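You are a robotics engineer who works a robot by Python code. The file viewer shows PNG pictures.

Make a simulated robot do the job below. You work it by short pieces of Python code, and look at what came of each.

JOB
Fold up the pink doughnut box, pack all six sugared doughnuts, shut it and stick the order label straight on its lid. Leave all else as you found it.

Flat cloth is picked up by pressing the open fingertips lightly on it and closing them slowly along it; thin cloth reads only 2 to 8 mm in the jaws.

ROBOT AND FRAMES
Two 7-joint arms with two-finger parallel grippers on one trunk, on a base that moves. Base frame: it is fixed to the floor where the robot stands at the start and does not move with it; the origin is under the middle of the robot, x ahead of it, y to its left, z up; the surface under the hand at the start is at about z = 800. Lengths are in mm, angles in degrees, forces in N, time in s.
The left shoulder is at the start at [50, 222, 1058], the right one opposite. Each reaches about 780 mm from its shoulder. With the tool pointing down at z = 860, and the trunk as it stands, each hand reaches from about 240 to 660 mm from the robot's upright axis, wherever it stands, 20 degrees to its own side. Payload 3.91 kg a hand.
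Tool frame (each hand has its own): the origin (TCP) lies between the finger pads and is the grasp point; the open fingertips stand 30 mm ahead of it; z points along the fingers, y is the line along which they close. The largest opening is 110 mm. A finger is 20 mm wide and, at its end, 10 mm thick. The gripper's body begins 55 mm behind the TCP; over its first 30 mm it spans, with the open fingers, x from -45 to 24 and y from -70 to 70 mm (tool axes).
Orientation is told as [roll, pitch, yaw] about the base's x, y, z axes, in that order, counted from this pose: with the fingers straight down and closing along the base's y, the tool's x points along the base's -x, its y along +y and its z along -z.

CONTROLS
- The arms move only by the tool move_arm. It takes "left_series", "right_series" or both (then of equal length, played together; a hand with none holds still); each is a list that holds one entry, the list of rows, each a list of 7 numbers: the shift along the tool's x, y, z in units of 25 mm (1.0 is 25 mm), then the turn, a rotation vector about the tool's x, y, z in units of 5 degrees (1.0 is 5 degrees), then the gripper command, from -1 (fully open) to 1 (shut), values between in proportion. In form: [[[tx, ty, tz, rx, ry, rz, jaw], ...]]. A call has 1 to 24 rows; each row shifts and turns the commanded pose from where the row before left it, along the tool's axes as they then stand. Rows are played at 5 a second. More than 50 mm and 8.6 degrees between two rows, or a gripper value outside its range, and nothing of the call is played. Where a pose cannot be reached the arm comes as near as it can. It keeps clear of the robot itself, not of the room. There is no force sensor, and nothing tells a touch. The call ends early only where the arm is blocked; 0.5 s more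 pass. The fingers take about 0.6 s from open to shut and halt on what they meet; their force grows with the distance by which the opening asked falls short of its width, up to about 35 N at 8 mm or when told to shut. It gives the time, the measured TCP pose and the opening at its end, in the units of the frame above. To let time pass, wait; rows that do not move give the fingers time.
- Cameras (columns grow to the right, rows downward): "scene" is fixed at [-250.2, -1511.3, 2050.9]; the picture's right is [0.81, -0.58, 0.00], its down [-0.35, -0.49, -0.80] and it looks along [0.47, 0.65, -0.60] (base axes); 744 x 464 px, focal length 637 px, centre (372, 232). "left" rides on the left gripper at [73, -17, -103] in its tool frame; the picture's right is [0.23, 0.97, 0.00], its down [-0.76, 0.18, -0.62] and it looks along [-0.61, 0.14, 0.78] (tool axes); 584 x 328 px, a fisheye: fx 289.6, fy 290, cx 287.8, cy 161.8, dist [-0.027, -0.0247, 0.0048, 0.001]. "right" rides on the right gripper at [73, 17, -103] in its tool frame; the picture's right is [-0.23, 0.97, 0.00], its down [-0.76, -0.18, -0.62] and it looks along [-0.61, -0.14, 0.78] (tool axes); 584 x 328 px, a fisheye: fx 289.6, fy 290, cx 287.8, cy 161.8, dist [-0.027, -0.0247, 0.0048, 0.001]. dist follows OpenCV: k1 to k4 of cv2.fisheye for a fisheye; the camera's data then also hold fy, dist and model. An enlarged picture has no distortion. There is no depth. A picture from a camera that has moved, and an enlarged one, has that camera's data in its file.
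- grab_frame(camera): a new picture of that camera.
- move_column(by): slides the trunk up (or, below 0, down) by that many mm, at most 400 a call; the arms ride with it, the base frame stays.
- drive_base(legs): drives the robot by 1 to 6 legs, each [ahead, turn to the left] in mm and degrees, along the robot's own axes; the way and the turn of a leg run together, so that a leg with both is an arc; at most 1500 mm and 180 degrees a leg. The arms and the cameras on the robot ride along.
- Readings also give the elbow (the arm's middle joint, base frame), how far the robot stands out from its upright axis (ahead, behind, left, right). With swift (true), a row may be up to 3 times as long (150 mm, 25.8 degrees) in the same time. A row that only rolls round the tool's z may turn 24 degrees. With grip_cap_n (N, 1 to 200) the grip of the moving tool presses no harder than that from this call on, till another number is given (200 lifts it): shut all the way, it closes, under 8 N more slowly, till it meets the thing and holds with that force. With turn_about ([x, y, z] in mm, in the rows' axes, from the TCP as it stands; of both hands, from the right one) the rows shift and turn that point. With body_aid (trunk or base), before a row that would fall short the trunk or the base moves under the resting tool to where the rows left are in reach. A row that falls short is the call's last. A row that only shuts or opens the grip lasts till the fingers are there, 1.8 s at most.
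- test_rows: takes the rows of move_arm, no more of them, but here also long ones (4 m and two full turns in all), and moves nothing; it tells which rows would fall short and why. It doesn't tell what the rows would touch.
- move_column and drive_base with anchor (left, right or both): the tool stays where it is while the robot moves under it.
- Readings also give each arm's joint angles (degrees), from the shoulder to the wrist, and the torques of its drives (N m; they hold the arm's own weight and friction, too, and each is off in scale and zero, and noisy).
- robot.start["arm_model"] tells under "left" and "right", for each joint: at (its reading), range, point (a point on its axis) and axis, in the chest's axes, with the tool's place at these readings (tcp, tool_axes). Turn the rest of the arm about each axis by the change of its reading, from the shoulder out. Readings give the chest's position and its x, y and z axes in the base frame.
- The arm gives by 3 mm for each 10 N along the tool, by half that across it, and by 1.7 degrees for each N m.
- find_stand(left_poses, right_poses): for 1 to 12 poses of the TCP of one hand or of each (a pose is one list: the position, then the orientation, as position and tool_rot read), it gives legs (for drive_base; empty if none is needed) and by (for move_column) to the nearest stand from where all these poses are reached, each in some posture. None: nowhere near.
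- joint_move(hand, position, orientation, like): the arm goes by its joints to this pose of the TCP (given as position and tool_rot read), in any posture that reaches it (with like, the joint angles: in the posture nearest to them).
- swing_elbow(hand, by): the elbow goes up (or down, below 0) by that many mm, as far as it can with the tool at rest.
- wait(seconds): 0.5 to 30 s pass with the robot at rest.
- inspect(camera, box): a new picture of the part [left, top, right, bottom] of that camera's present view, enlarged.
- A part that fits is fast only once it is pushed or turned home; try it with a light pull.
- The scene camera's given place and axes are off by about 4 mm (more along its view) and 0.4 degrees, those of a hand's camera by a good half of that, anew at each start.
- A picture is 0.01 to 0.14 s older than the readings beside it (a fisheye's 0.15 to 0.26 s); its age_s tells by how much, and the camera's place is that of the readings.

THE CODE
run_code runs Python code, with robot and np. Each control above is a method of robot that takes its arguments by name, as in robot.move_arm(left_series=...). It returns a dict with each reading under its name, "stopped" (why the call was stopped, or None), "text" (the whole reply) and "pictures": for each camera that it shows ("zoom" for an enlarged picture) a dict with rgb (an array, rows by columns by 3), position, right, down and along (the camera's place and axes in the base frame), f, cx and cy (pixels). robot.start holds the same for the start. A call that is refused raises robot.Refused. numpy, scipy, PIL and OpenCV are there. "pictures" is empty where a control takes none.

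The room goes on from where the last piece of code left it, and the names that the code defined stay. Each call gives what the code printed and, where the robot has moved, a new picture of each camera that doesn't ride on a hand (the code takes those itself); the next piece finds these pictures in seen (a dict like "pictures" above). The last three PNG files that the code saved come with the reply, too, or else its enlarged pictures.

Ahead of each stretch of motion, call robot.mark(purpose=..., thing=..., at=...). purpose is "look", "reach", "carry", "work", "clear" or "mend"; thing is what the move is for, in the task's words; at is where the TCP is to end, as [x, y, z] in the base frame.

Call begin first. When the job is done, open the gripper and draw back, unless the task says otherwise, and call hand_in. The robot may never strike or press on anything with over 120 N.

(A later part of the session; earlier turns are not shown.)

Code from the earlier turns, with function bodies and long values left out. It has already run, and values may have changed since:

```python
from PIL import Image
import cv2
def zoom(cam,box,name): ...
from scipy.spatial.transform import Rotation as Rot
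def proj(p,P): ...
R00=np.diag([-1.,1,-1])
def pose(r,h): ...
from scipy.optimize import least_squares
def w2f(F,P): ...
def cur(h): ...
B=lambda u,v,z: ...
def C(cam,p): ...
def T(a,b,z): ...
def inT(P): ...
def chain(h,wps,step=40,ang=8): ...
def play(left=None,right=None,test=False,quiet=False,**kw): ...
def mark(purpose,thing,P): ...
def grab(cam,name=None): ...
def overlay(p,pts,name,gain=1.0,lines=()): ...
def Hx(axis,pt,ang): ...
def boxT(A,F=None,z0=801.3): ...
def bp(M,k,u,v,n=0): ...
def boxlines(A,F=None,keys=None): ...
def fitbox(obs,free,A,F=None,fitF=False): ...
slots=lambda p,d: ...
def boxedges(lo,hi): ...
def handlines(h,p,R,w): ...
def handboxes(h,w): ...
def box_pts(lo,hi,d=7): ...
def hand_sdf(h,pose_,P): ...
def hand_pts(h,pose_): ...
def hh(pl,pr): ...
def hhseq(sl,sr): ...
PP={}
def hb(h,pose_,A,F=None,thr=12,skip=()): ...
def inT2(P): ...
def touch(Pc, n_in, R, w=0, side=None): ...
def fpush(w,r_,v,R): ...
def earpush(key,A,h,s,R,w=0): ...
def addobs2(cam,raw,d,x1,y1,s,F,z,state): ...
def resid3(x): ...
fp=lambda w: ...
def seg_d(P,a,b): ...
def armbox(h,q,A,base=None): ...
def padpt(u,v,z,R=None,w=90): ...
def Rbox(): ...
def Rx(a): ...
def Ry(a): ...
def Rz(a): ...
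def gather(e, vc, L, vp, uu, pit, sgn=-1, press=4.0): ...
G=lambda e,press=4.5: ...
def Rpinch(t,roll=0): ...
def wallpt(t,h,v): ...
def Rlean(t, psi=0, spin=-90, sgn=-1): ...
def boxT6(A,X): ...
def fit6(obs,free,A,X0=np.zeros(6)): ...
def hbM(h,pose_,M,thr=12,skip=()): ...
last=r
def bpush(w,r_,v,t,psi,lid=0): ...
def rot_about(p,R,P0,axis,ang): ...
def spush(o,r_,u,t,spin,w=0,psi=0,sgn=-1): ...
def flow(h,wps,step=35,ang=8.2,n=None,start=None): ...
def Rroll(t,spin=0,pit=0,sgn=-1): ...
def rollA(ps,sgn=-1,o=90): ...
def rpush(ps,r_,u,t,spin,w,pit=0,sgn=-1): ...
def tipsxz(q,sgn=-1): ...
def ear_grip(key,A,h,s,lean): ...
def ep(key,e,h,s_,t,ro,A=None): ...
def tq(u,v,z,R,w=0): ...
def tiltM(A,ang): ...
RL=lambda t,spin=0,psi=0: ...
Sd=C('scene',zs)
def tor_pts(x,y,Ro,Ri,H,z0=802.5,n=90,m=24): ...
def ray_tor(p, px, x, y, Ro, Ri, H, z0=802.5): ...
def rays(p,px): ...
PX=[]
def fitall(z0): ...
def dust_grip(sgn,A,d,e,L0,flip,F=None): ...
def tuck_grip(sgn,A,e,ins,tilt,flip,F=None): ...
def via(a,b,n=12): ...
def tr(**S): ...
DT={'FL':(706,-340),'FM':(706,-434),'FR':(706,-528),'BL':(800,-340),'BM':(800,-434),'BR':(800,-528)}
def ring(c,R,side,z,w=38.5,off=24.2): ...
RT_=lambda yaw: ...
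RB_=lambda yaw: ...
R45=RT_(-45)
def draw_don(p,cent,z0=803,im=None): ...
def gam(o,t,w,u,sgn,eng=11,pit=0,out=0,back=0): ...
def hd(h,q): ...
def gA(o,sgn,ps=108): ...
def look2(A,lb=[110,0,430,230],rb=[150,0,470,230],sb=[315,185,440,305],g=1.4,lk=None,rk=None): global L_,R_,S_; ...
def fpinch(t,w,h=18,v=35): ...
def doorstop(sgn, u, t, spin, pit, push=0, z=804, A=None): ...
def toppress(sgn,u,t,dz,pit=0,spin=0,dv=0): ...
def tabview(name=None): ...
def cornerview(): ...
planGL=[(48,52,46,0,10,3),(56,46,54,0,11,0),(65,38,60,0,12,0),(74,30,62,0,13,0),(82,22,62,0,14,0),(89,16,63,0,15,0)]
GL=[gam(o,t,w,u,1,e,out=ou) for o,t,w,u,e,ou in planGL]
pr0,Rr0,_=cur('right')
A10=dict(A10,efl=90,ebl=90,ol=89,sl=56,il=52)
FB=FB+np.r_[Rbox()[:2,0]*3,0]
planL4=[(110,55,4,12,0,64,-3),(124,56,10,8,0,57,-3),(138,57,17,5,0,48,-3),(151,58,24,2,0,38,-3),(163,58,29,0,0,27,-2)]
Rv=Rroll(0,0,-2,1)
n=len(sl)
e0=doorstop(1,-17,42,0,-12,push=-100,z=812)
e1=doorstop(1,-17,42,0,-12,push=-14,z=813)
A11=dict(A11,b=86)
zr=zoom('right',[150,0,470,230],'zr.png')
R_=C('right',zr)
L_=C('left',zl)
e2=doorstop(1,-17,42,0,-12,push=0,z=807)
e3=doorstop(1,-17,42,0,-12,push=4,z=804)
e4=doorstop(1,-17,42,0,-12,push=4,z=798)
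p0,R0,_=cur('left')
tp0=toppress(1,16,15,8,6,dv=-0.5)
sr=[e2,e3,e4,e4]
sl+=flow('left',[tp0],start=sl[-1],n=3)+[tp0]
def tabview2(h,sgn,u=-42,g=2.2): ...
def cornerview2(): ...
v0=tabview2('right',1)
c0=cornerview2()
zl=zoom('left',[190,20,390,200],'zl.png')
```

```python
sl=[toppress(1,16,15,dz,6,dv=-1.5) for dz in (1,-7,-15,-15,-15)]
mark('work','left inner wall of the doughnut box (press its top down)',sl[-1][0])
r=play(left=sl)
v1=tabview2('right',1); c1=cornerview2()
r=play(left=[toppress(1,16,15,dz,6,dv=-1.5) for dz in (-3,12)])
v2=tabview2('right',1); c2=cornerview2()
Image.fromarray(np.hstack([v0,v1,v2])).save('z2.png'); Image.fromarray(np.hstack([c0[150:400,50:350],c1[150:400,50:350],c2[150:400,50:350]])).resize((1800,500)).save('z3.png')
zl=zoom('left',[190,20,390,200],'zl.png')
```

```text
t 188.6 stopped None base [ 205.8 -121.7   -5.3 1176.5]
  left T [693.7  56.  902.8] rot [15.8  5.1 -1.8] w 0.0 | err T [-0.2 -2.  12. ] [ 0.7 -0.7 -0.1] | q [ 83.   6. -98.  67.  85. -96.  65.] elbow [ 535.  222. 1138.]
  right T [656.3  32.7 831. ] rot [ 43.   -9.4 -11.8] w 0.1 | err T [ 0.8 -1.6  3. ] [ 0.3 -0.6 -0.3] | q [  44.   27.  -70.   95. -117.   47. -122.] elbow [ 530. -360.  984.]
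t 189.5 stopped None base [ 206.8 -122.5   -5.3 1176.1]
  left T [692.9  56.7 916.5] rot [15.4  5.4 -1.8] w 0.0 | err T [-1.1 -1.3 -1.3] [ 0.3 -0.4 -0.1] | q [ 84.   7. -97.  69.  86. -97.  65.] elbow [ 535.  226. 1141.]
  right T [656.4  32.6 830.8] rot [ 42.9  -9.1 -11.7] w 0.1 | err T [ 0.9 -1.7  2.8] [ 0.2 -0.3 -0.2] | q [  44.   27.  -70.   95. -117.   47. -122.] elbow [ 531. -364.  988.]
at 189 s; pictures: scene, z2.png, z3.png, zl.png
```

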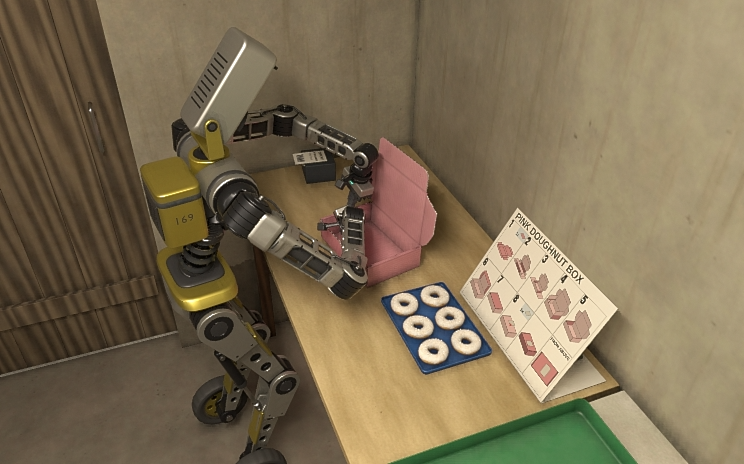

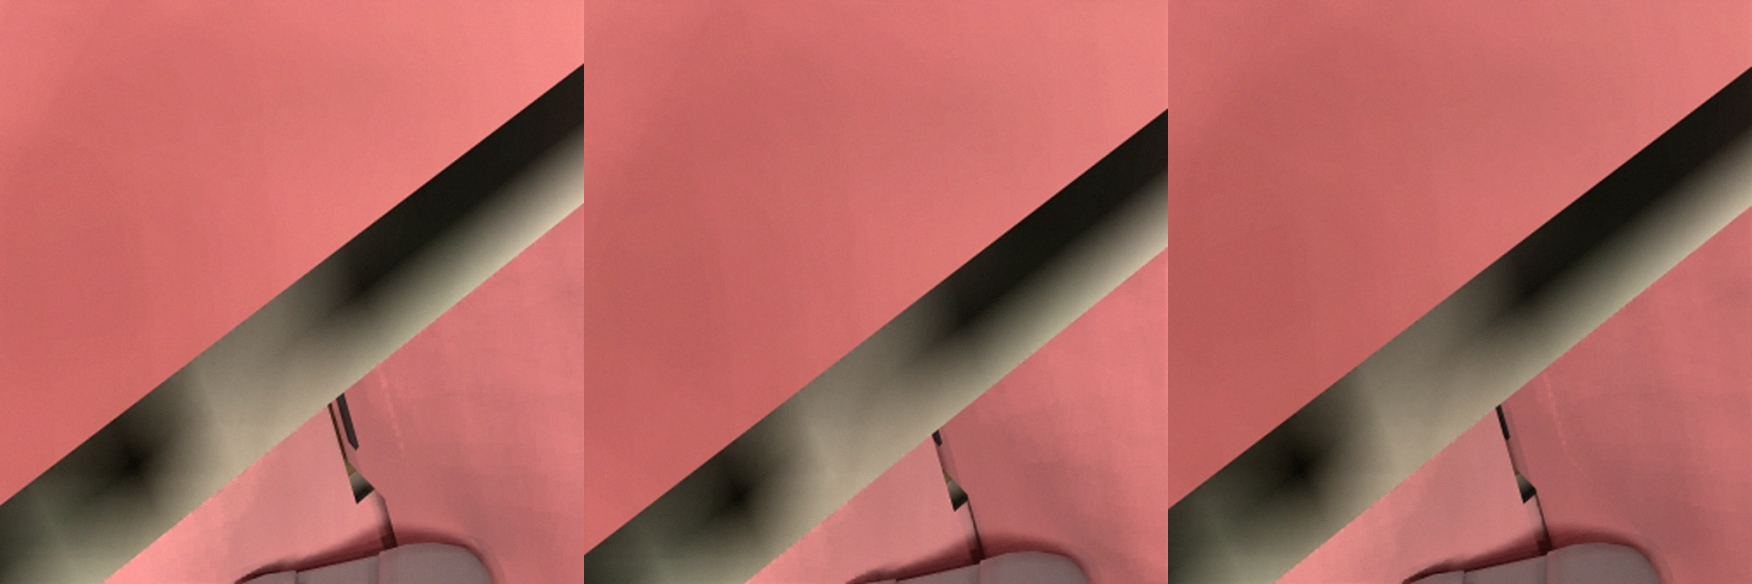

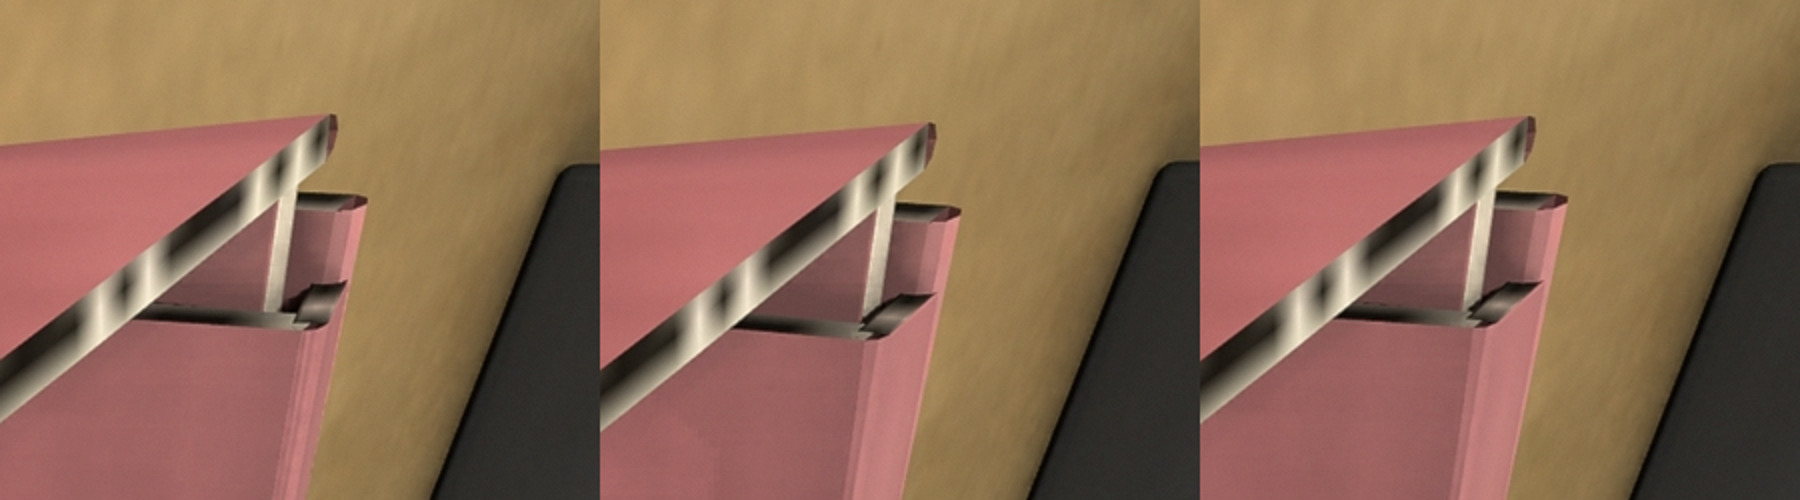

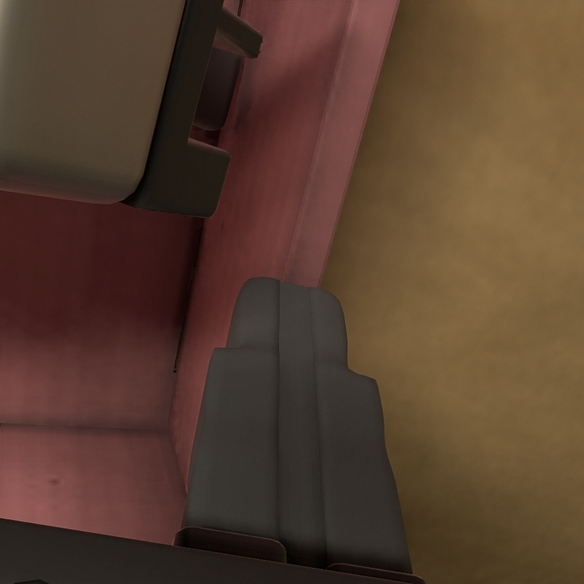

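```python
A12=dict(A11,f=88,b=87,lid=-1,sl=110,il=70,sr=110,ir=70,dl=0,dr=2)
p0,R0,_=cur('left'); pr0,Rr0,_=cur('right')
pw,Rw=dust_grip(1,A12,128,46,8,0); wait=(pw-Rw[:,2]*72+Rbox()[:,1]*8,Rw,44)
sl=flow('left',[(B(10,185,985),Rroll(0,-22,2,1),20),(B(55,215,1085),Rroll(7,-65,1,1),44),wait],step=40)
hov=ring(T(*DT['FL'],0),R45,+1,880)
sr=[(pr0+[0,0,8]-Rbox()[:,1]*5,Rr0,0)]
sr+=flow('right',[(pr0-Rr0[:,2]*125+[0,0,8],Rr0,10),(B(-45,-150,940),Rbox()@Rx(16)@Ry(-4)@Rz(-32)@R00,38.5),(T(715,-300,922),RT_(-42),38.5),hov],step=42,start=sr[-1])
n=max(len(sl),len(sr)); ok=True
for i in range(n):
    a=sl[min(i,len(sl)-1)]; b=sr[min(i,len(sr)-1)]; ca=hb('left',a,A12,thr=14); cb=hb('right',b,A12,thr=14); d=hh(a,b)[0]
    print(i,np.round(w2f(FB,a[0])),ca,np.round(inT(b[0])),cb if i else '',d)
    if any(x[2]<9 for x in ca+(cb if i else [])) or d<10: ok=False
play(left=sl,right=sr,test=True); print(ok)
if ok:
    mark('clear','left wall of the doughnut box',sr[3][0]); play(left=sl[:4],right=sr[:4])
    Image.fromarray(np.hstack([tabview2('right',1,-48,1.6),tabview2('right',1,48,1.6)])).save('z2.png'); grab('right','r.png')
```

```text
0 [ 16. 142. 937.] [] [656.  29. 836.]  30.4
1 [ 14. 159. 957.] [] [653.   4. 865.] [] 59.7
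2 [ 11. 177. 976.] [] [650. -22. 894.] [] 89.9
3 [ 14. 188. 995.] [] [647. -48. 923.] [] 118.7
4 [  23.  193. 1013.] [] [653. -80. 929.] [] 154.1
5 [  31.  199. 1032.] [] [ 660. -114.  932.] [] 194.8
6 [  39.  204. 1050.] [] [ 668. -147.  934.] [] 234.1
7 [  47.  210. 1068.] [] [ 676. -181.  937.] [] 267.7
8 [  56.  215. 1085.] [] [ 683. -215.  939.] [] 302.5
9 [  75.  209. 1091.] [] [ 691. -240.  936.] [] 324.6
10 [  93.  204. 1097.] [] [ 700. -262.  931.] [] 335.2
11 [ 111.  198. 1103.] [] [ 709. -283.  926.] [] 344.1
12 [ 111.  198. 1103.] [] [ 717. -305.  914.] [] 349.2
13 [ 111.  198. 1103.] [] [ 723. -323.  880.] [] 367.7
 sim left qmin [  86.   14.  -94.   51.   87. -103.  -51.] qmax [ 98.  32. -80.  91.  98. -92.  59.] elbow b [262. 342.] end elbow [ 516.  277. 1220.] sw 82 err 0.2
 sim right qmin [  45.   28.  -70.   96. -117.   48. -121.] qmax [ 61.  61. -61. 116. -96.  91. -91.] elbow b [-501. -366.] end elbow [ 497. -501. 1095.] sw 82 err 0.1
14 rows; every row is in reach
True
t 190.9 stopped None base [ 208.3 -122.2   -5.3 1177.2]
  left T [675.4 118.1 994.9] rot [ -1.1   1.3 -29.7] w 22.9 | err T [-1.3 -1.7 -0. ] [ 0.2 -0.  -0.1] | q [ 90.  30. -88.  91.  91. -92.  37.] elbow [ 486.  340. 1176.]
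  right T [644.2 -48.2 921.2] rot [ 42.4  -9.  -11.8] w 10.3 | err T [-2.4 -0.6 -1.8] [-0.2 -0.1 -0.4] | q [  48.   45.  -64.  115. -107.   55. -118.] elbow [ 521. -442. 1036.]
at 191 s; pictures: scene, tmp.png, z2.png, r.png
```

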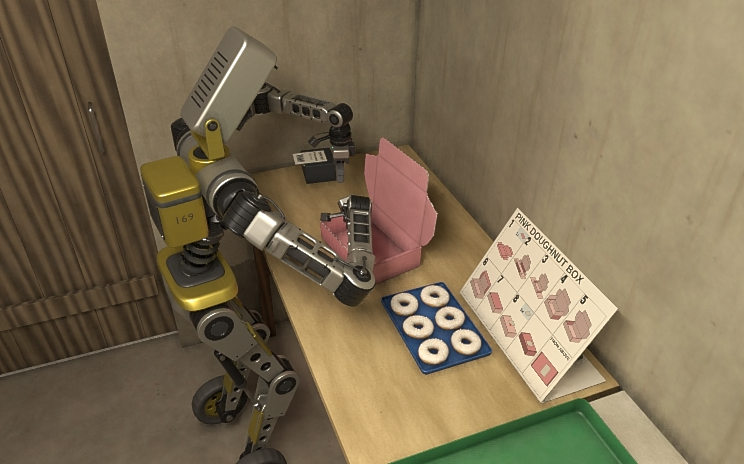

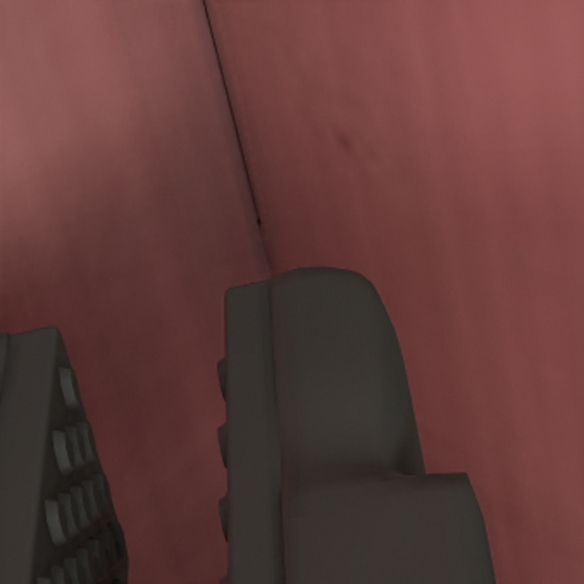

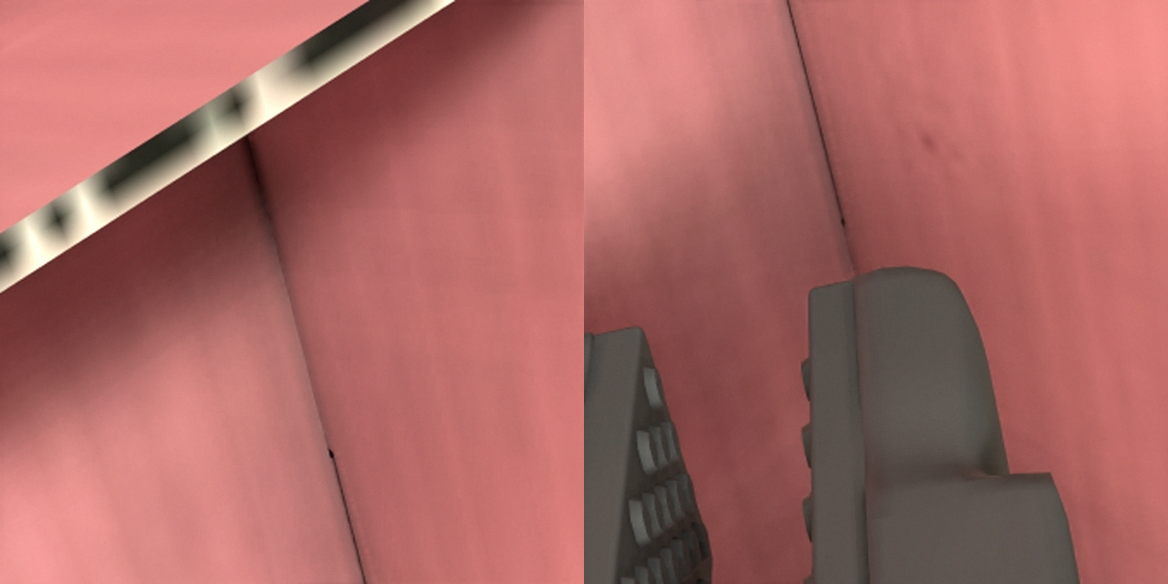

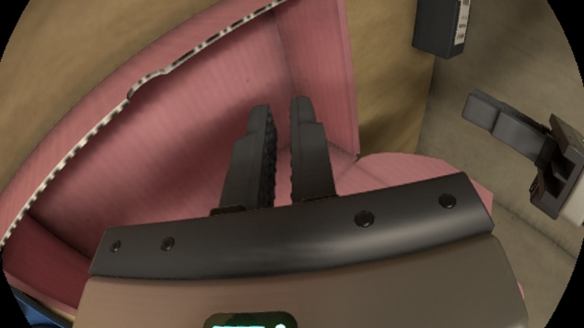

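```python
LAB=[C('right',zoom('right',[420,0,490,60],'tmp.png')),C('scene',zoom('scene',[285,140,345,188],'tmp.png'))]
mark('reach','first doughnut',hov[0]); play(left=sl[4:],right=sr[4:])
zd=zoom('right',[170,0,400,170],'zd.png'); Rd=C('right',zd)
Image.fromarray(np.hstack([zd['rgb'],draw_don(Rd,[T(*v,0) for v in DT.values()])])).save('zd.png')
zl=zoom('left',[100,0,360,210],'zl.png'); L_=C('left',zl)
Image.fromarray(np.hstack([cv2.convertScaleAbs(zl['rgb'],alpha=1.5),overlay(L_,[],None,gain=1.5,lines=boxlines(A12,keys=['base','f','b','ol','orr','lid','dl']))])).save('zl.png')
zs=zoom('scene',[310,130,450,305],'zs.png'); S_=C('scene',zs)
Image.fromarray(np.hstack([cv2.convertScaleAbs(zs['rgb'],alpha=1.3),overlay(S_,[],None,gain=1.3,lines=boxlines(A12))])).save('zs.png')
```

```text
t 194.0 stopped None base [ 206.9 -122.1   -5.3 1177.3]
  left T [ 768.3  147.3 1103.2] rot [ -4.   -7.8 -92.7] w 43.9 | err T [-1.5 -1.6  0.6] [ 0.2 -0.   0.1] | q [  98.   17.  -80.   52.   97. -103.  -51.] elbow [ 516.  278. 1222.]
  right T [ 726.1 -324.2  878.4] rot [  0.2   0.  -59.7] w 38.3 | err T [ 3.  -1.4 -1.6] [ 0.1 -0.2 -0. ] | q [  57.   60.  -66.   95. -106.   86.  -94.] elbow [ 498. -499. 1095.]
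at 194 s; pictures: scene, zd.png, zl.png, zs.png
```

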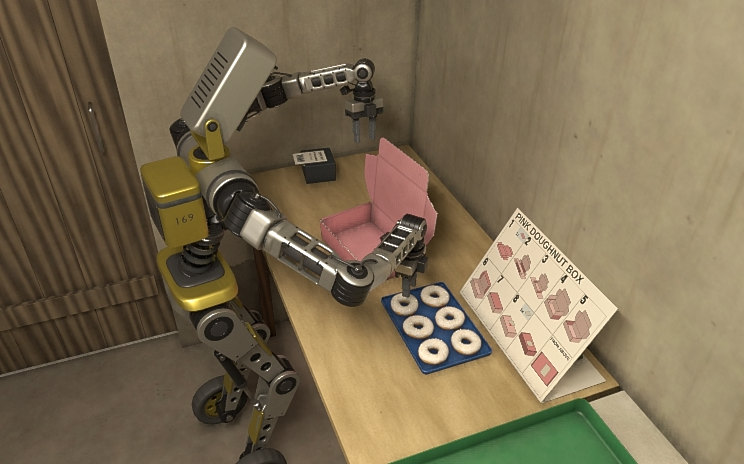

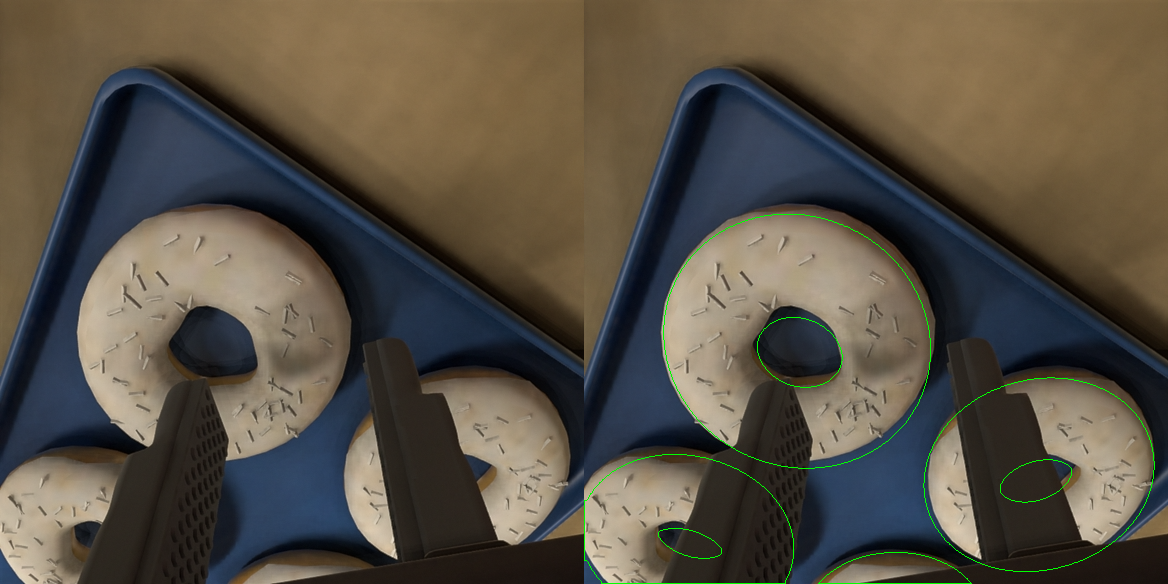

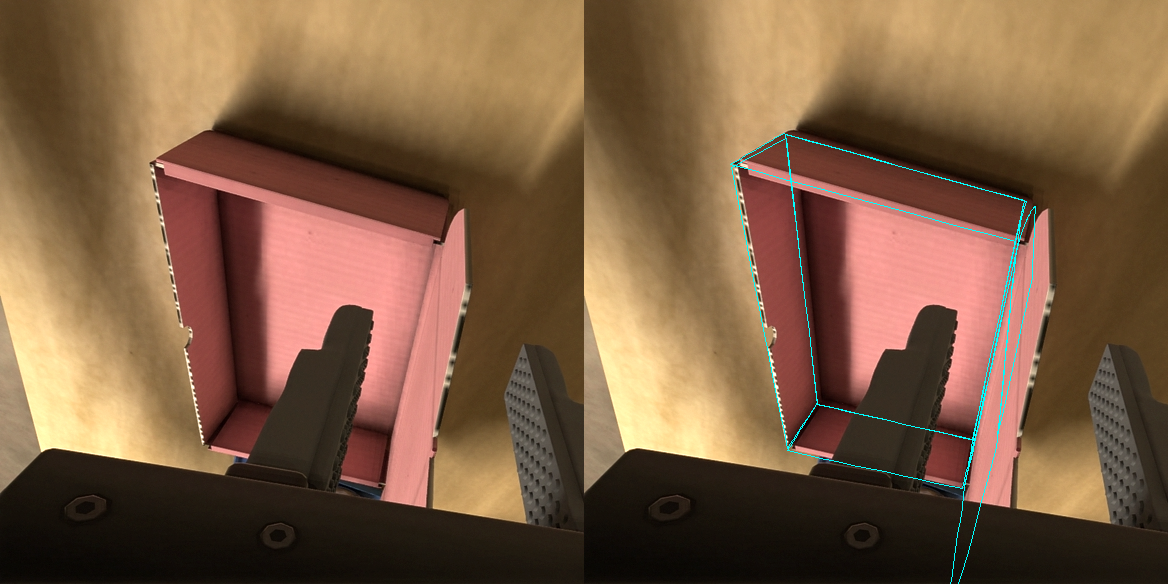

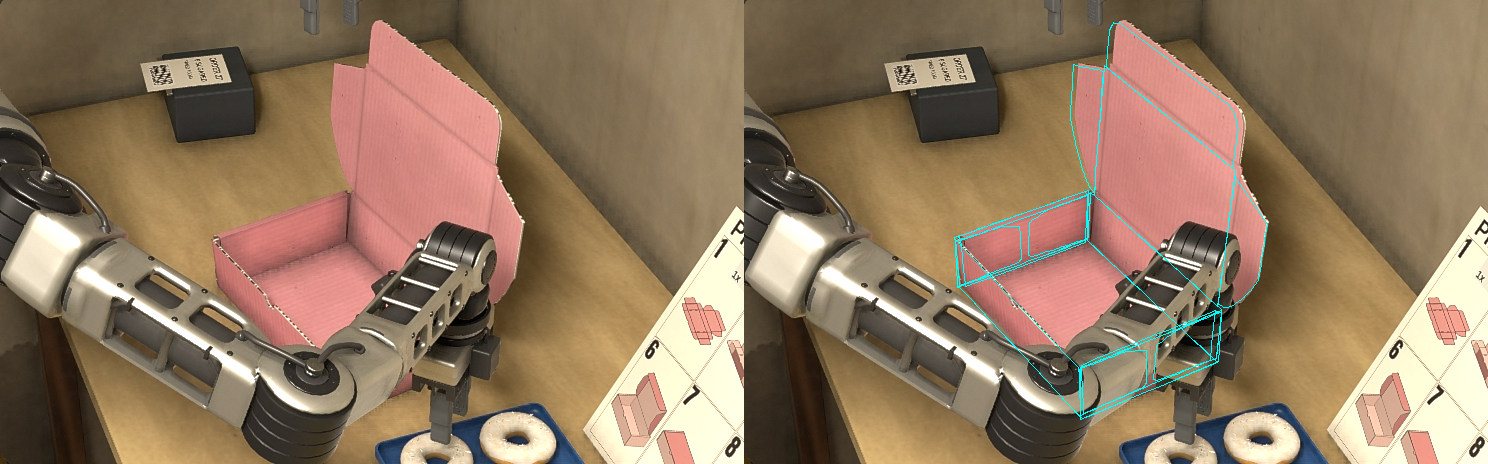

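```python
def don_edges(p,c,z0=803,H=26.2,Ro=40,tol=4,thr=None):
    # outline points (doughnut against blue tray) near the modelled ring
    im=p['rgb'].astype(int); bl=((im[...,2]-im[...,0])>8).astype(np.uint8); dn=(((im[...,0]-im[...,2])>6)&(im.sum(-1)>215)).astype(np.uint8)
    e=(cv2.dilate(bl,np.ones((5,5),np.uint8))>0)&(dn>0)&(cv2.erode(dn,np.ones((3,3),np.uint8))==0)
    px=np.argwhere(e)[:,::-1]+0.5; d=ray_tor(p,px,c[0],c[1],Ro,13,H,z0); return px[np.abs(d)<tol]
names=['FR','BR','FM','BM','FL','BL']
E={k:don_edges(Rd,T(*DT[k],0)) for k in ('FL','BL','FM')}; print({k:len(v) for k,v in E.items()})
def f(v,useS=True):
    out=[]
    for k,px in E.items():
        c=T(DT[k][0]+v[0],DT[k][1]+v[1],0); out.append(ray_tor(Rd,px[::3],c[0],c[1],v[2],v[3],v[4],z0=v[5]))
    if useS:
        for k,px in zip(names,PX):
            c=T(DT[k][0]+v[0],DT[k][1]+v[1],0); out.append(0.5*ray_tor(Sd,px[::2],c[0],c[1],v[2],v[3],v[4],z0=v[5]))
    return np.concatenate(out)
s=least_squares(f,[0,0,40,13,26.2,803],loss='soft_l1',f_scale=0.5); print('both',s.x.round(1),np.abs(s.fun).mean().round(2))
s2=least_squares(lambda v:f(np.r_[v,803],False),[0,0,40,13,26.2],loss='soft_l1',f_scale=0.5); print('right only',s2.x.round(1),np.abs(s2.fun).mean().round(2))
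obs=[(L_,'f',(-164,138),(152,164)),(L_,'ol',(-93,140.7),(208,131)),(L_,'ol',(93,140.7),(448,198)),(L_,'ol',(93,215),(443,237)),(L_,'f',(-164,-138),(205,445)),(L_,'base',(-90,-133),(238,400)),(L_,'dl',(243,194),(467,212)),(L_,'dl',(314,194),(467,287)),
 (S_,'f',(-164,138),(214,239)),(S_,'b',(164.6,138),(352,192)),(S_,'base',(90,133),(346,241)),(S_,'dl',(314,194),(335,64)),(S_,'dl',(337,130),(366,67)),(S_,'dr',(314,-194),(524,219)),(S_,'dr',(337,-130),(497,168))]
A13,F13=fitbox(obs,['f','b','lid','dl','dr'],A12,fitF=True); print(inT(np.r_[FB[:2],0]),FB[2]+14.7)
```

```text
{'FL': 658, 'BL': 374, 'FM': 113}
both [ -0.9   1.2  39.2  13.4  27.1 801.7] 0.65
right only [-1.8  2.1 38.4 13.4 28. ] 0.73
{'f': 86.1, 'b': 84.5, 'lid': 0.6, 'dl': 2.6, 'dr': 7.2} F(T) [704.5 -64.1] 11.2 res mm [ 0.   0.2 -1.1  0.5  1.   1.9 -2.5  2.3  0.4  1.3  0.6 -1.2 -0.3 -2.8  1.4 -2.7 -1.7 -1.4 -0.6 -3.9  1.8 -0.6 -0.6 -2.2  0.8  0.7  0.4  2.1  0.6
  4.4]
[699.65 -67.4    0.  ] 11.369427727521106
at 194 s; pictures: none, as the robot has not moved
```

```python
DT={k:(v[0]-1.3,v[1]+1.6) for k,v in DT.items()}
def cT(da,db,dz=0): return T(da,db,dz)-T(0,0,0)
BIAS=cT(-2.2,1.4,0.8)
def rq(k,yaw,side,z,w=38.5): q=ring(T(*DT[k],0),RT_(yaw),side,z,w); return (q[0]+BIAS,q[1],w)
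mark('reach','first doughnut',rq('FL',-45,1,839)[0])
play(right=[rq('FL',-45,1,866),rq('FL',-45,1,855)])
print(inT(ring(T(*DT['FL'],0),R45,1,855)[0]).round(1))
zd=zoom('right',[190,20,390,170],'zd.png'); Rd=C('right',zd)
Image.fromarray(np.hstack([zd['rgb'],draw_don(Rd,[T(*v,0) for v in DT.values()])])).save('zd.png')
zs=zoom('scene',[385,280,425,318],'zs.png')
```

```text
t 194.8 stopped None base [ 206.9 -122.1   -5.3 1177.3]
  left T [ 768.3  147.3 1103.2] rot [ -4.   -7.8 -92.7] w 43.9 | err T [-1.5 -1.6  0.6] [ 0.2 -0.   0.1] | q [  98.   17.  -80.   52.   97. -103.  -51.] elbow [ 514.  277. 1220.]
  right T [ 718.4 -320.4  854.4] rot [  0.1   0.  -59.7] w 38.3 | err T [-1.2 -0.5 -1.4] [ 0.1 -0.1 -0. ] | q [  54.   60.  -67.   95. -108.   83.  -93.] elbow [ 496. -496. 1088.]
[ 721.8 -321.3  855. ]
at 195 s; pictures: scene, zd.png, zs.png
```

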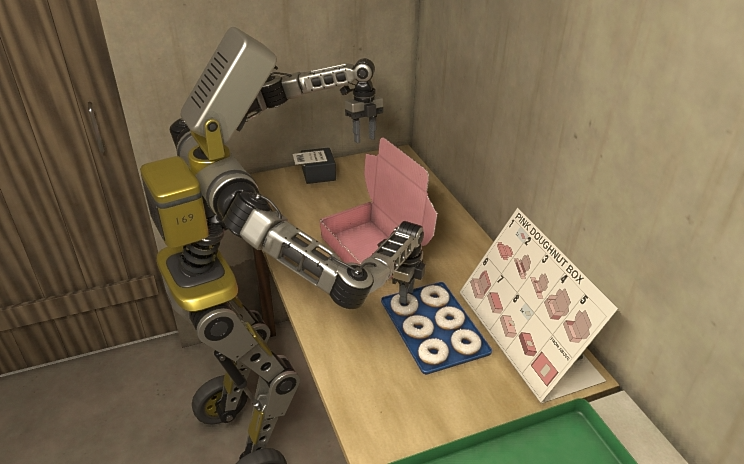

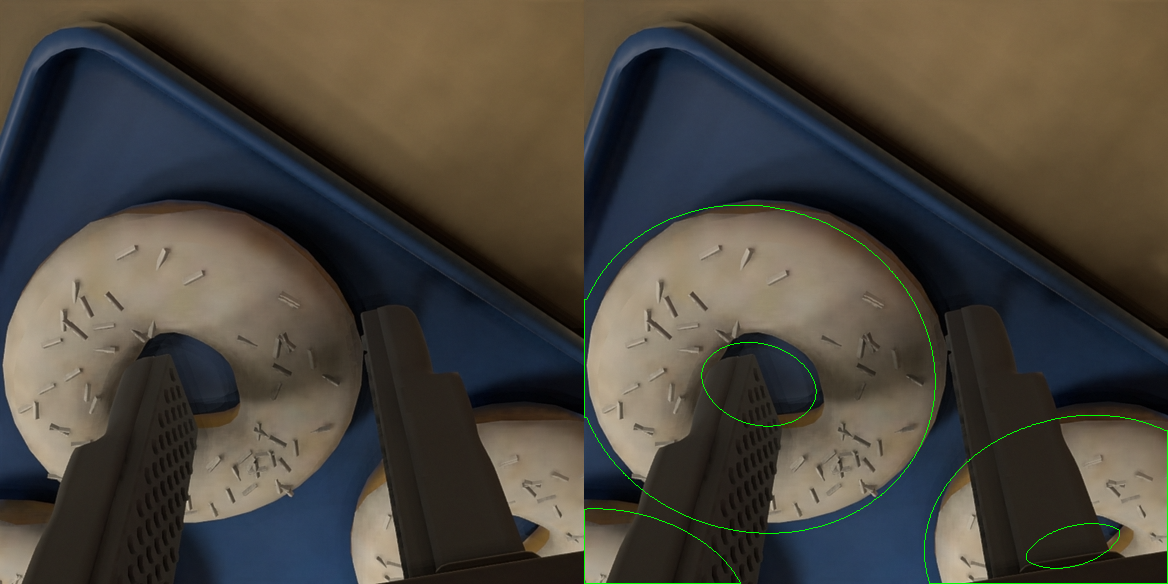

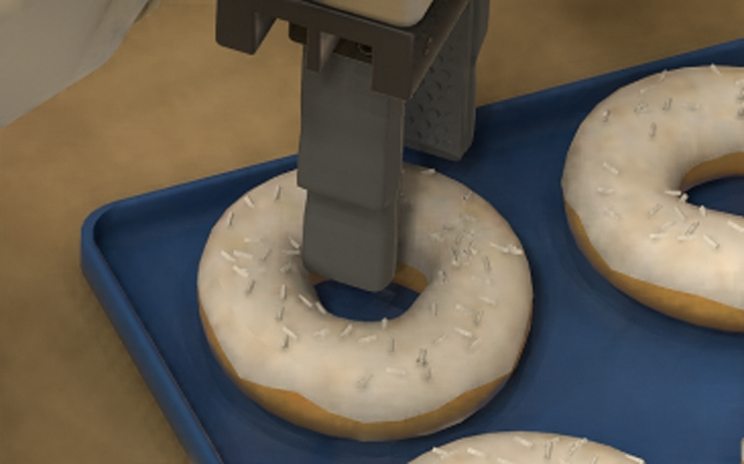

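```python
def fit_don(p,c0,z0=802.3,Ro=39.3,H=27.2):
    px=don_edges(p,c0,z0,H,Ro,tol=5)
    s=least_squares(lambda v:ray_tor(p,px[::2],v[0],v[1],Ro,13.3,H,z0),c0[:2],loss='soft_l1',f_scale=0.5); return np.r_[s.x,0],len(px),np.abs(s.fun).mean().round(2)
c,n_,e_=fit_don(Rd,T(*DT['FL'],0)); pm,Rm_=pose(last,'right'); print(inT(c).round(1),n_,e_,'in tool',(Rm_.T@(c-pm))[:2].round(1),'wanted',[0,-24.2])
w=last['right_width']/2
pts=[pm+Rm_@np.array([x,s_*y,30]) for x in (-10,10) for y in (w,w+10) for s_ in (-1,1)]
overlay(Rd,pts,'zd.png',gain=1.5)
```

```text
[ 705.8 -336.4    0. ] 744 1.02 in tool [ -2.4 -21.7] wanted [0, -24.2]
at 195 s; pictures: zd.png
```

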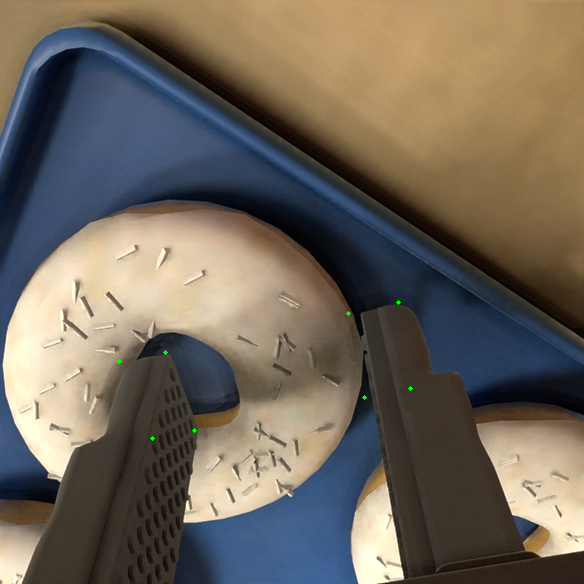

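```python
play(right=[(T(722,-319.3,852),R45,38.5),(T(722,-319.3,845),R45,38.5),(T(722,-319.3,840),R45,38.5)])
zd=zoom('right',[190,20,390,170],'zd.png'); Rd=C('right',zd)
c,n_,e_=fit_don(Rd,T(705.8,-336.4,0)); c[2]=816; pm,Rm_=pose(last,'right'); print(inT(c).round(1),n_,e_,'in tool',(Rm_.T@(c-pm))[:2].round(1))
zs=zoom('scene',[385,280,425,318],'zs.png')
```

```text
t 195.8 stopped None base [ 206.9 -122.1   -5.3 1177.3]
  left T [ 768.3  147.3 1103.2] rot [ -4.   -7.8 -92.7] w 43.9 | err T [-1.5 -1.6  0.6] [ 0.2 -0.   0.1] | q [  98.   17.  -80.   52.   97. -103.  -51.] elbow [ 514.  277. 1220.]
  right T [ 722.7 -320.2  840.7] rot [  0.1   0.  -59.7] w 38.3 | err T [ 0.7 -0.9  0.7] [ 0.1 -0.1 -0. ] | q [  53.   58.  -67.   92. -109.   81.  -94.] elbow [ 498. -496. 1079.]
[ 705.2 -337.6  816. ] 475 0.91 in tool [  0.1 -24.7]
at 196 s; pictures: scene, zd.png, zs.png
```

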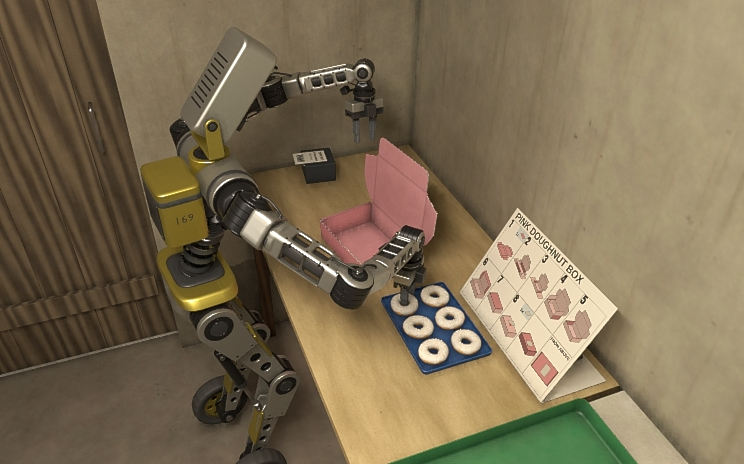

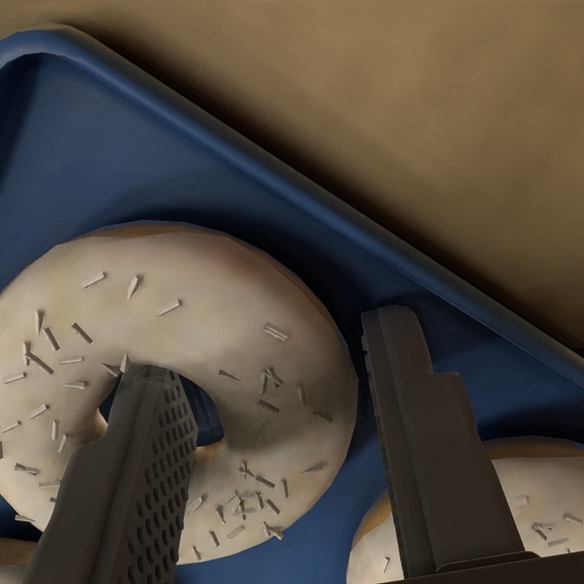

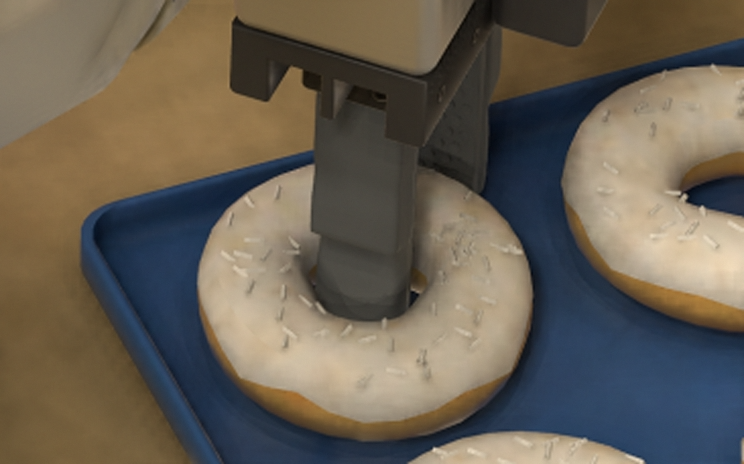

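```python
FB=np.array([*T(702,-66,0)[:2],11.3-14.7]); A13=dict(A13,b=85.5,f=87,lid=0,dr=5)
p0,R0,_=cur('right')
r=play(right=[(p0,R0,0)],grip_cap_n=5)
zd=zoom('right',[190,20,390,170],'zd.png'); Rd=C('right',zd)
c,n_,e_=fit_don(Rd,T(705.8,-336.4,0)); c[2]=816; pm,Rm_=pose(last,'right'); print(inT(c).round(1),n_,e_,'in tool',(Rm_.T@(c-pm))[:2].round(1))
def pq(u,v,yaw,side,z,w=0,off=24.5): return ring(B(u,v,0),RB_(yaw),side,z,w,off)
def don_clear(q,side,A,others=(),off=24.5):
    c=q[0]-side*off*q[1][:,1]; P=tor_pts(c[0],c[1],40,13,27,z0=q[0][2]-38,n=36,m=8).reshape(-1,3); M=boxT(A); best=(99,)
    for k in ('f','b','ol','orr','il','ir','sl','sr','lid','dl','dr'):
        Q=(PP[k]@M[k].T)[:,:3]; d=ray=None
        rr=np.hypot(Q[:,0]-c[0],Q[:,1]-c[1]); d=np.hypot(rr-26.5,Q[:,2]-(q[0][2]-24.5)).min()-13.5-1.3; best=min(best,(round(float(d),1),k))
    return best
hovp=pq(-38.5,83.5,-75,1,930)
sr=[(p0+[0,0,14],R0,0)]+flow('right',[(p0+[0,0,75]+cT(-4,8),R0,0),(B(-18,-120,936),RB_(-60),0),hovp],step=40,start=(p0+[0,0,14],R0,0))
for q in sr: print(np.round(inT(q[0])),hb('right',q,A13,thr=15),don_clear(q,1,A13),hh(cur('left'),q)[0])
play(right=sr+[pq(-38.5,83.5,-75,1,841)],test=True)
```

```text
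t 197.4 stopped None base [ 206.9 -122.1   -5.3 1177.3]
  left T [ 768.3  147.3 1103.2] rot [ -4.   -7.8 -92.7] w 43.9 | err T [-1.5 -1.6  0.6] [ 0.2 -0.   0.1] | q [  98.   17.  -80.   52.   97. -103.  -51.] elbow [ 515.  277. 1220.]
  right T [ 722.6 -320.1  840.7] rot [  0.1   0.  -59.7] w 28.9 | err T [ 0.6 -0.8  0.7] [ 0.1 -0.1 -0. ] | q [  53.   58.  -67.   92. -109.   81.  -94.] elbow [ 498. -496. 1079.]
[ 705.  -337.4  816. ] 475 0.69 in tool [  0.2 -24.7]
[ 722. -319.  854.] [] (83.9, 'orr') 370.0
[ 719. -314.  893.] [] (78.4, 'orr') 357.7
[ 717. -294.  918.] [] (59.7, 'orr') 334.9
[ 713. -255.  925.] [] (26.3, 'orr') 295.7
[ 710. -215.  931.] [] (16.3, 'orr') 257.0
[ 706. -176.  936.] [] (20.8, 'orr') 218.9
[ 699. -137.  935.] [] (31.3, 'ir') 181.8
[691. -98. 933.] [] (31.1, 'f') 146.9
[684. -59. 932.] [] (30.3, 'f') 115.9
[677. -20. 931.] [] (29.6, 'f') 92.8
[670.  19. 930.] [] (25.7, 'il') 77.3
 sim right qmin [  54.    8.  -76.   77. -121.   83.  -93.] qmax [  68.   60.  -64.  101. -105.  102.  -38.] elbow b [-499. -254.] end elbow [ 578. -254. 1034.] sw 65 err 0.1
12 rows; every row is in reach
at 197 s; pictures: scene, zd.png
```

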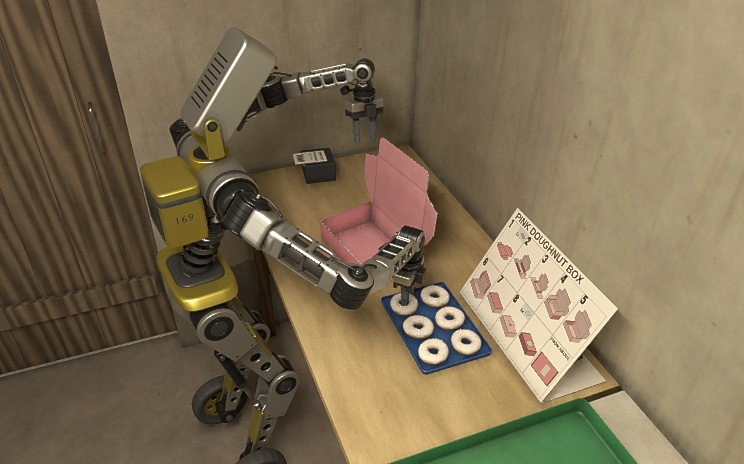

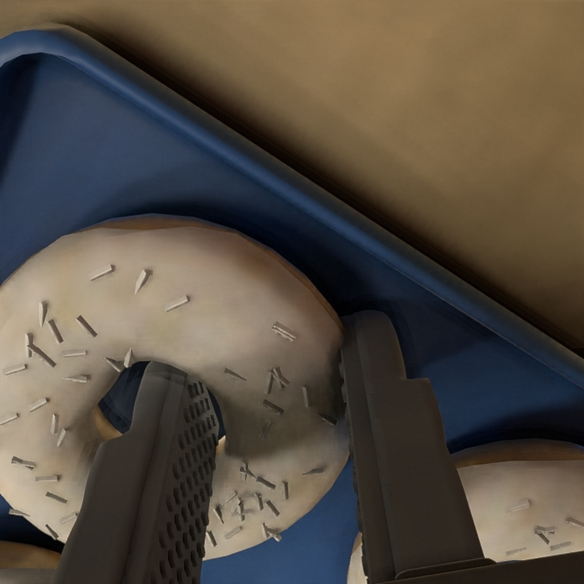

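```python
mark('carry','first doughnut',pq(-38.5,83.5,-75,1,841)[0])
play(right=sr)
zr=zoom('right',[100,0,470,230],'zr.png'); R_=C('right',zr)
pm,Rm_=pose(last,'right'); c=pm-24.6*Rm_[:,1]
im=overlay(R_,[bp(boxT(A13),'base',u,132.9,1.3) for u in (-90,-67,-30,30,67,90)],None,gain=1.4,lines=boxlines(A13,keys=['base','f','b','ol']))
im=draw_don(R_,[c],z0=pm[2]-38.4,im=im)
Image.fromarray(np.hstack([cv2.convertScaleAbs(zr['rgb'],alpha=1.4),im])).save('zr.png')
zs=zoom('scene',[310,180,400,260],'zs.png')
```

```text
t 200.2 stopped None base [ 207.8 -122.7   -5.3 1180.3]
  left T [ 768.4  147.  1103.2] rot [ -4.   -7.7 -92.7] w 43.9 | err T [-1.4 -1.9  0.6] [ 0.3 -0.1  0.1] | q [  98.   18.  -80.   52.   97. -102.  -51.] elbow [ 517.  279. 1219.]
  right T [672.2  19.2 929.6] rot [ -0.1   0.1 -78.5] w 29.1 | err T [ 2.4  0.  -0.4] [ 0.1  0.1 -0.1] | q [  68.    8.  -72.   83. -113.  100.  -38.] elbow [ 599. -255. 1075.]
at 200 s; pictures: scene, zr.png, zs.png
```

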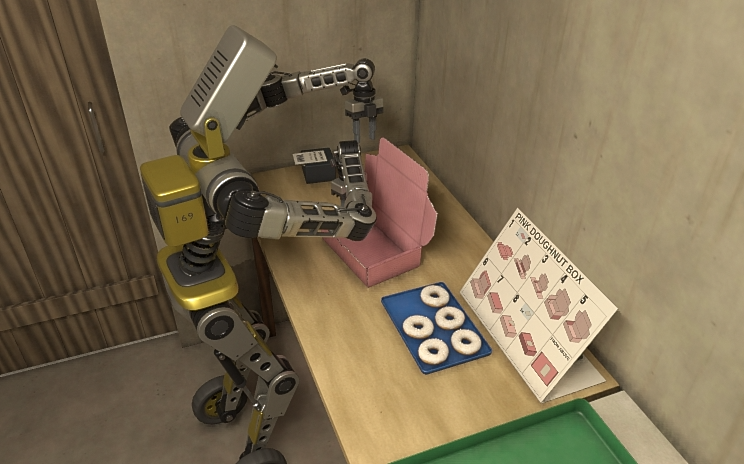

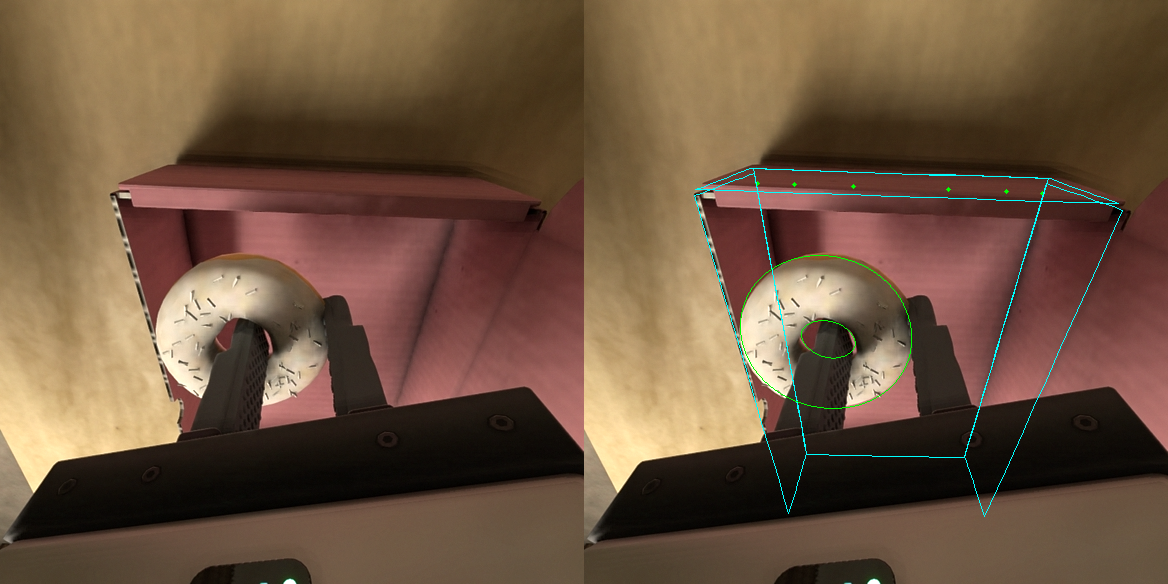

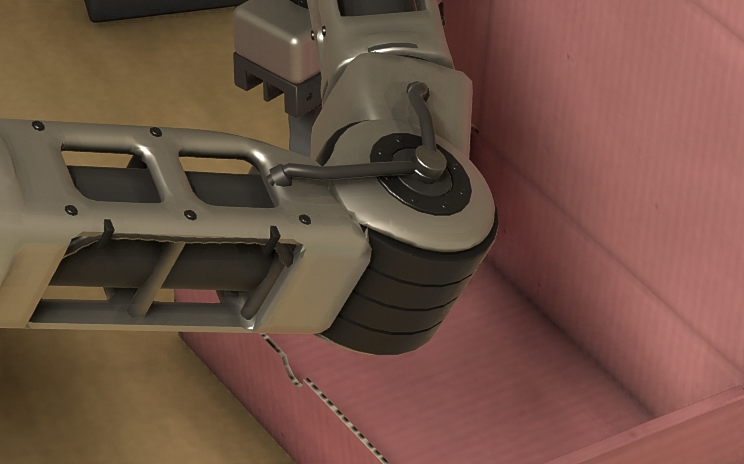

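```python
FB=FB+np.r_[cT(0.5,0.8)[:2],0]
DT={k:(v[0]+0.5,v[1]+0.9) for k,v in DT.items()}
BIAS=cT(-0.7,0.8,0)
def addb(q,w=None): return (q[0]+BIAS,q[1],q[2] if w is None else w)
def place_rows(u,v,yaw,side,z0=930,zf=841.2): return [addb(pq(u,v,yaw,side,z)) for z in (z0-30,868,848,zf)]
def to_tray(q0,k,yaw,side,zend=864):
    p,R,_=q0; Rt=RT_(yaw); Rm=R@Rot.from_rotvec(Rot.from_matrix(R.T@Rt).as_rotvec()*0.7).as_matrix()
    s=[(p+[0,0,16],R,38.5)]
    hv=rq(k,yaw,side,895); a=min(inT(hv[0])[0],735)
    s+=flow('right',[(np.r_[p[:2],912],R,38.5),(T(a,-262,926),Rm,38.5),hv],step=44,start=s[-1])
    return s+[rq(k,yaw,side,(895+zend)/2-3),rq(k,yaw,side,zend)]
def chk(s,A,side=None,skip=0):
    m=min([x[2] for q in s[skip:] for x in hb('right',q,A,thr=40,skip=('base',)) if x[1]!='table']+[40]); d=min(hh(cur('left'),q)[0] for q in s)
    dc=min(don_clear(q,side,A) for q in s) if side else None
    print('box',m,'left hand',d,'doughnut',dc); return m>7 and d>20 and (dc is None or dc[0]>4)
s1=place_rows(-38.5,83.5,-75,1); ok=chk(s1,A13,1)
s2=to_tray(s1[-1],'BL',-45,-1); ok&=chk(s2,A13); play(right=s1+s2,test=True)
def inspect_ring(k):
    global Rd
    zd=zoom('right',[170,10,430,190],'zd.png'); Rd=C('right',zd)
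    c,n_,e_=fit_don(Rd,T(*DT[k],0)); c[2]=816; pm,Rm_=pose(last,'right'); o=(Rm_.T@(c-pm))[:2]; print(k,inT(c).round(1),n_,e_,'in tool',o.round(1))
    Image.fromarray(draw_don(Rd,[c],z0=802.3)).save('zd.png'); return c,o
if ok:
    play(right=s1,quiet=True); print(np.round(w2f(FB,pose(last,'right')[0]-24.6*s1[-1][1][:,1]),1))
    mark('clear','first doughnut',s2[2][0]); play(right=[(s1[-1][0],s1[-1][1],38.5)],quiet=True)
    mark('reach','second doughnut',rq('BL',-45,-1,840)[0]); play(right=s2)
    c,o=inspect_ring('BL')
    zl=zoom('left',[140,30,330,200],'zl.png'); Image.fromarray(cv2.convertScaleAbs(zl['rgb'],alpha=1.4)).save('zl.png')
```

```text
box 22.3 left hand 87.9 doughnut (8.9, 'il')
box 16.3 left hand 88.8 doughnut None
 sim right qmin [  60.    8.  -78.   76. -120.   83. -106.] qmax [  66.   55.  -67.   98. -105.   99.  -39.] elbow b [-480. -253.] end elbow [ 522. -476. 1092.] sw 82 err 0.2
18 rows; every row is in reach
[-37.8  84.2 842.2]
t 205.1 stopped None base [ 206.3 -121.7   -5.3 1180.1]
  left T [ 768.3  147.3 1103.2] rot [ -4.   -7.8 -92.7] w 43.9 | err T [-1.5 -1.6  0.6] [ 0.2 -0.   0.1] | q [  98.   18.  -80.   52.   97. -103.  -51.] elbow [ 519.  279. 1221.]
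  right T [ 783.  -355.6  864.8] rot [ -0.2  -0.1 -59.6] w 38.6 | err T [ 1.6 -1.7  0.8] [-0.2  0.1  0.1] | q [  60.   54.  -68.   75. -106.   84. -106.] elbow [ 524. -472. 1093.]
BL [ 799.9 -336.5  816. ] 602 0.66 in tool [ 1.5 25.6]
at 205 s; pictures: scene, zd.png, zl.png
```

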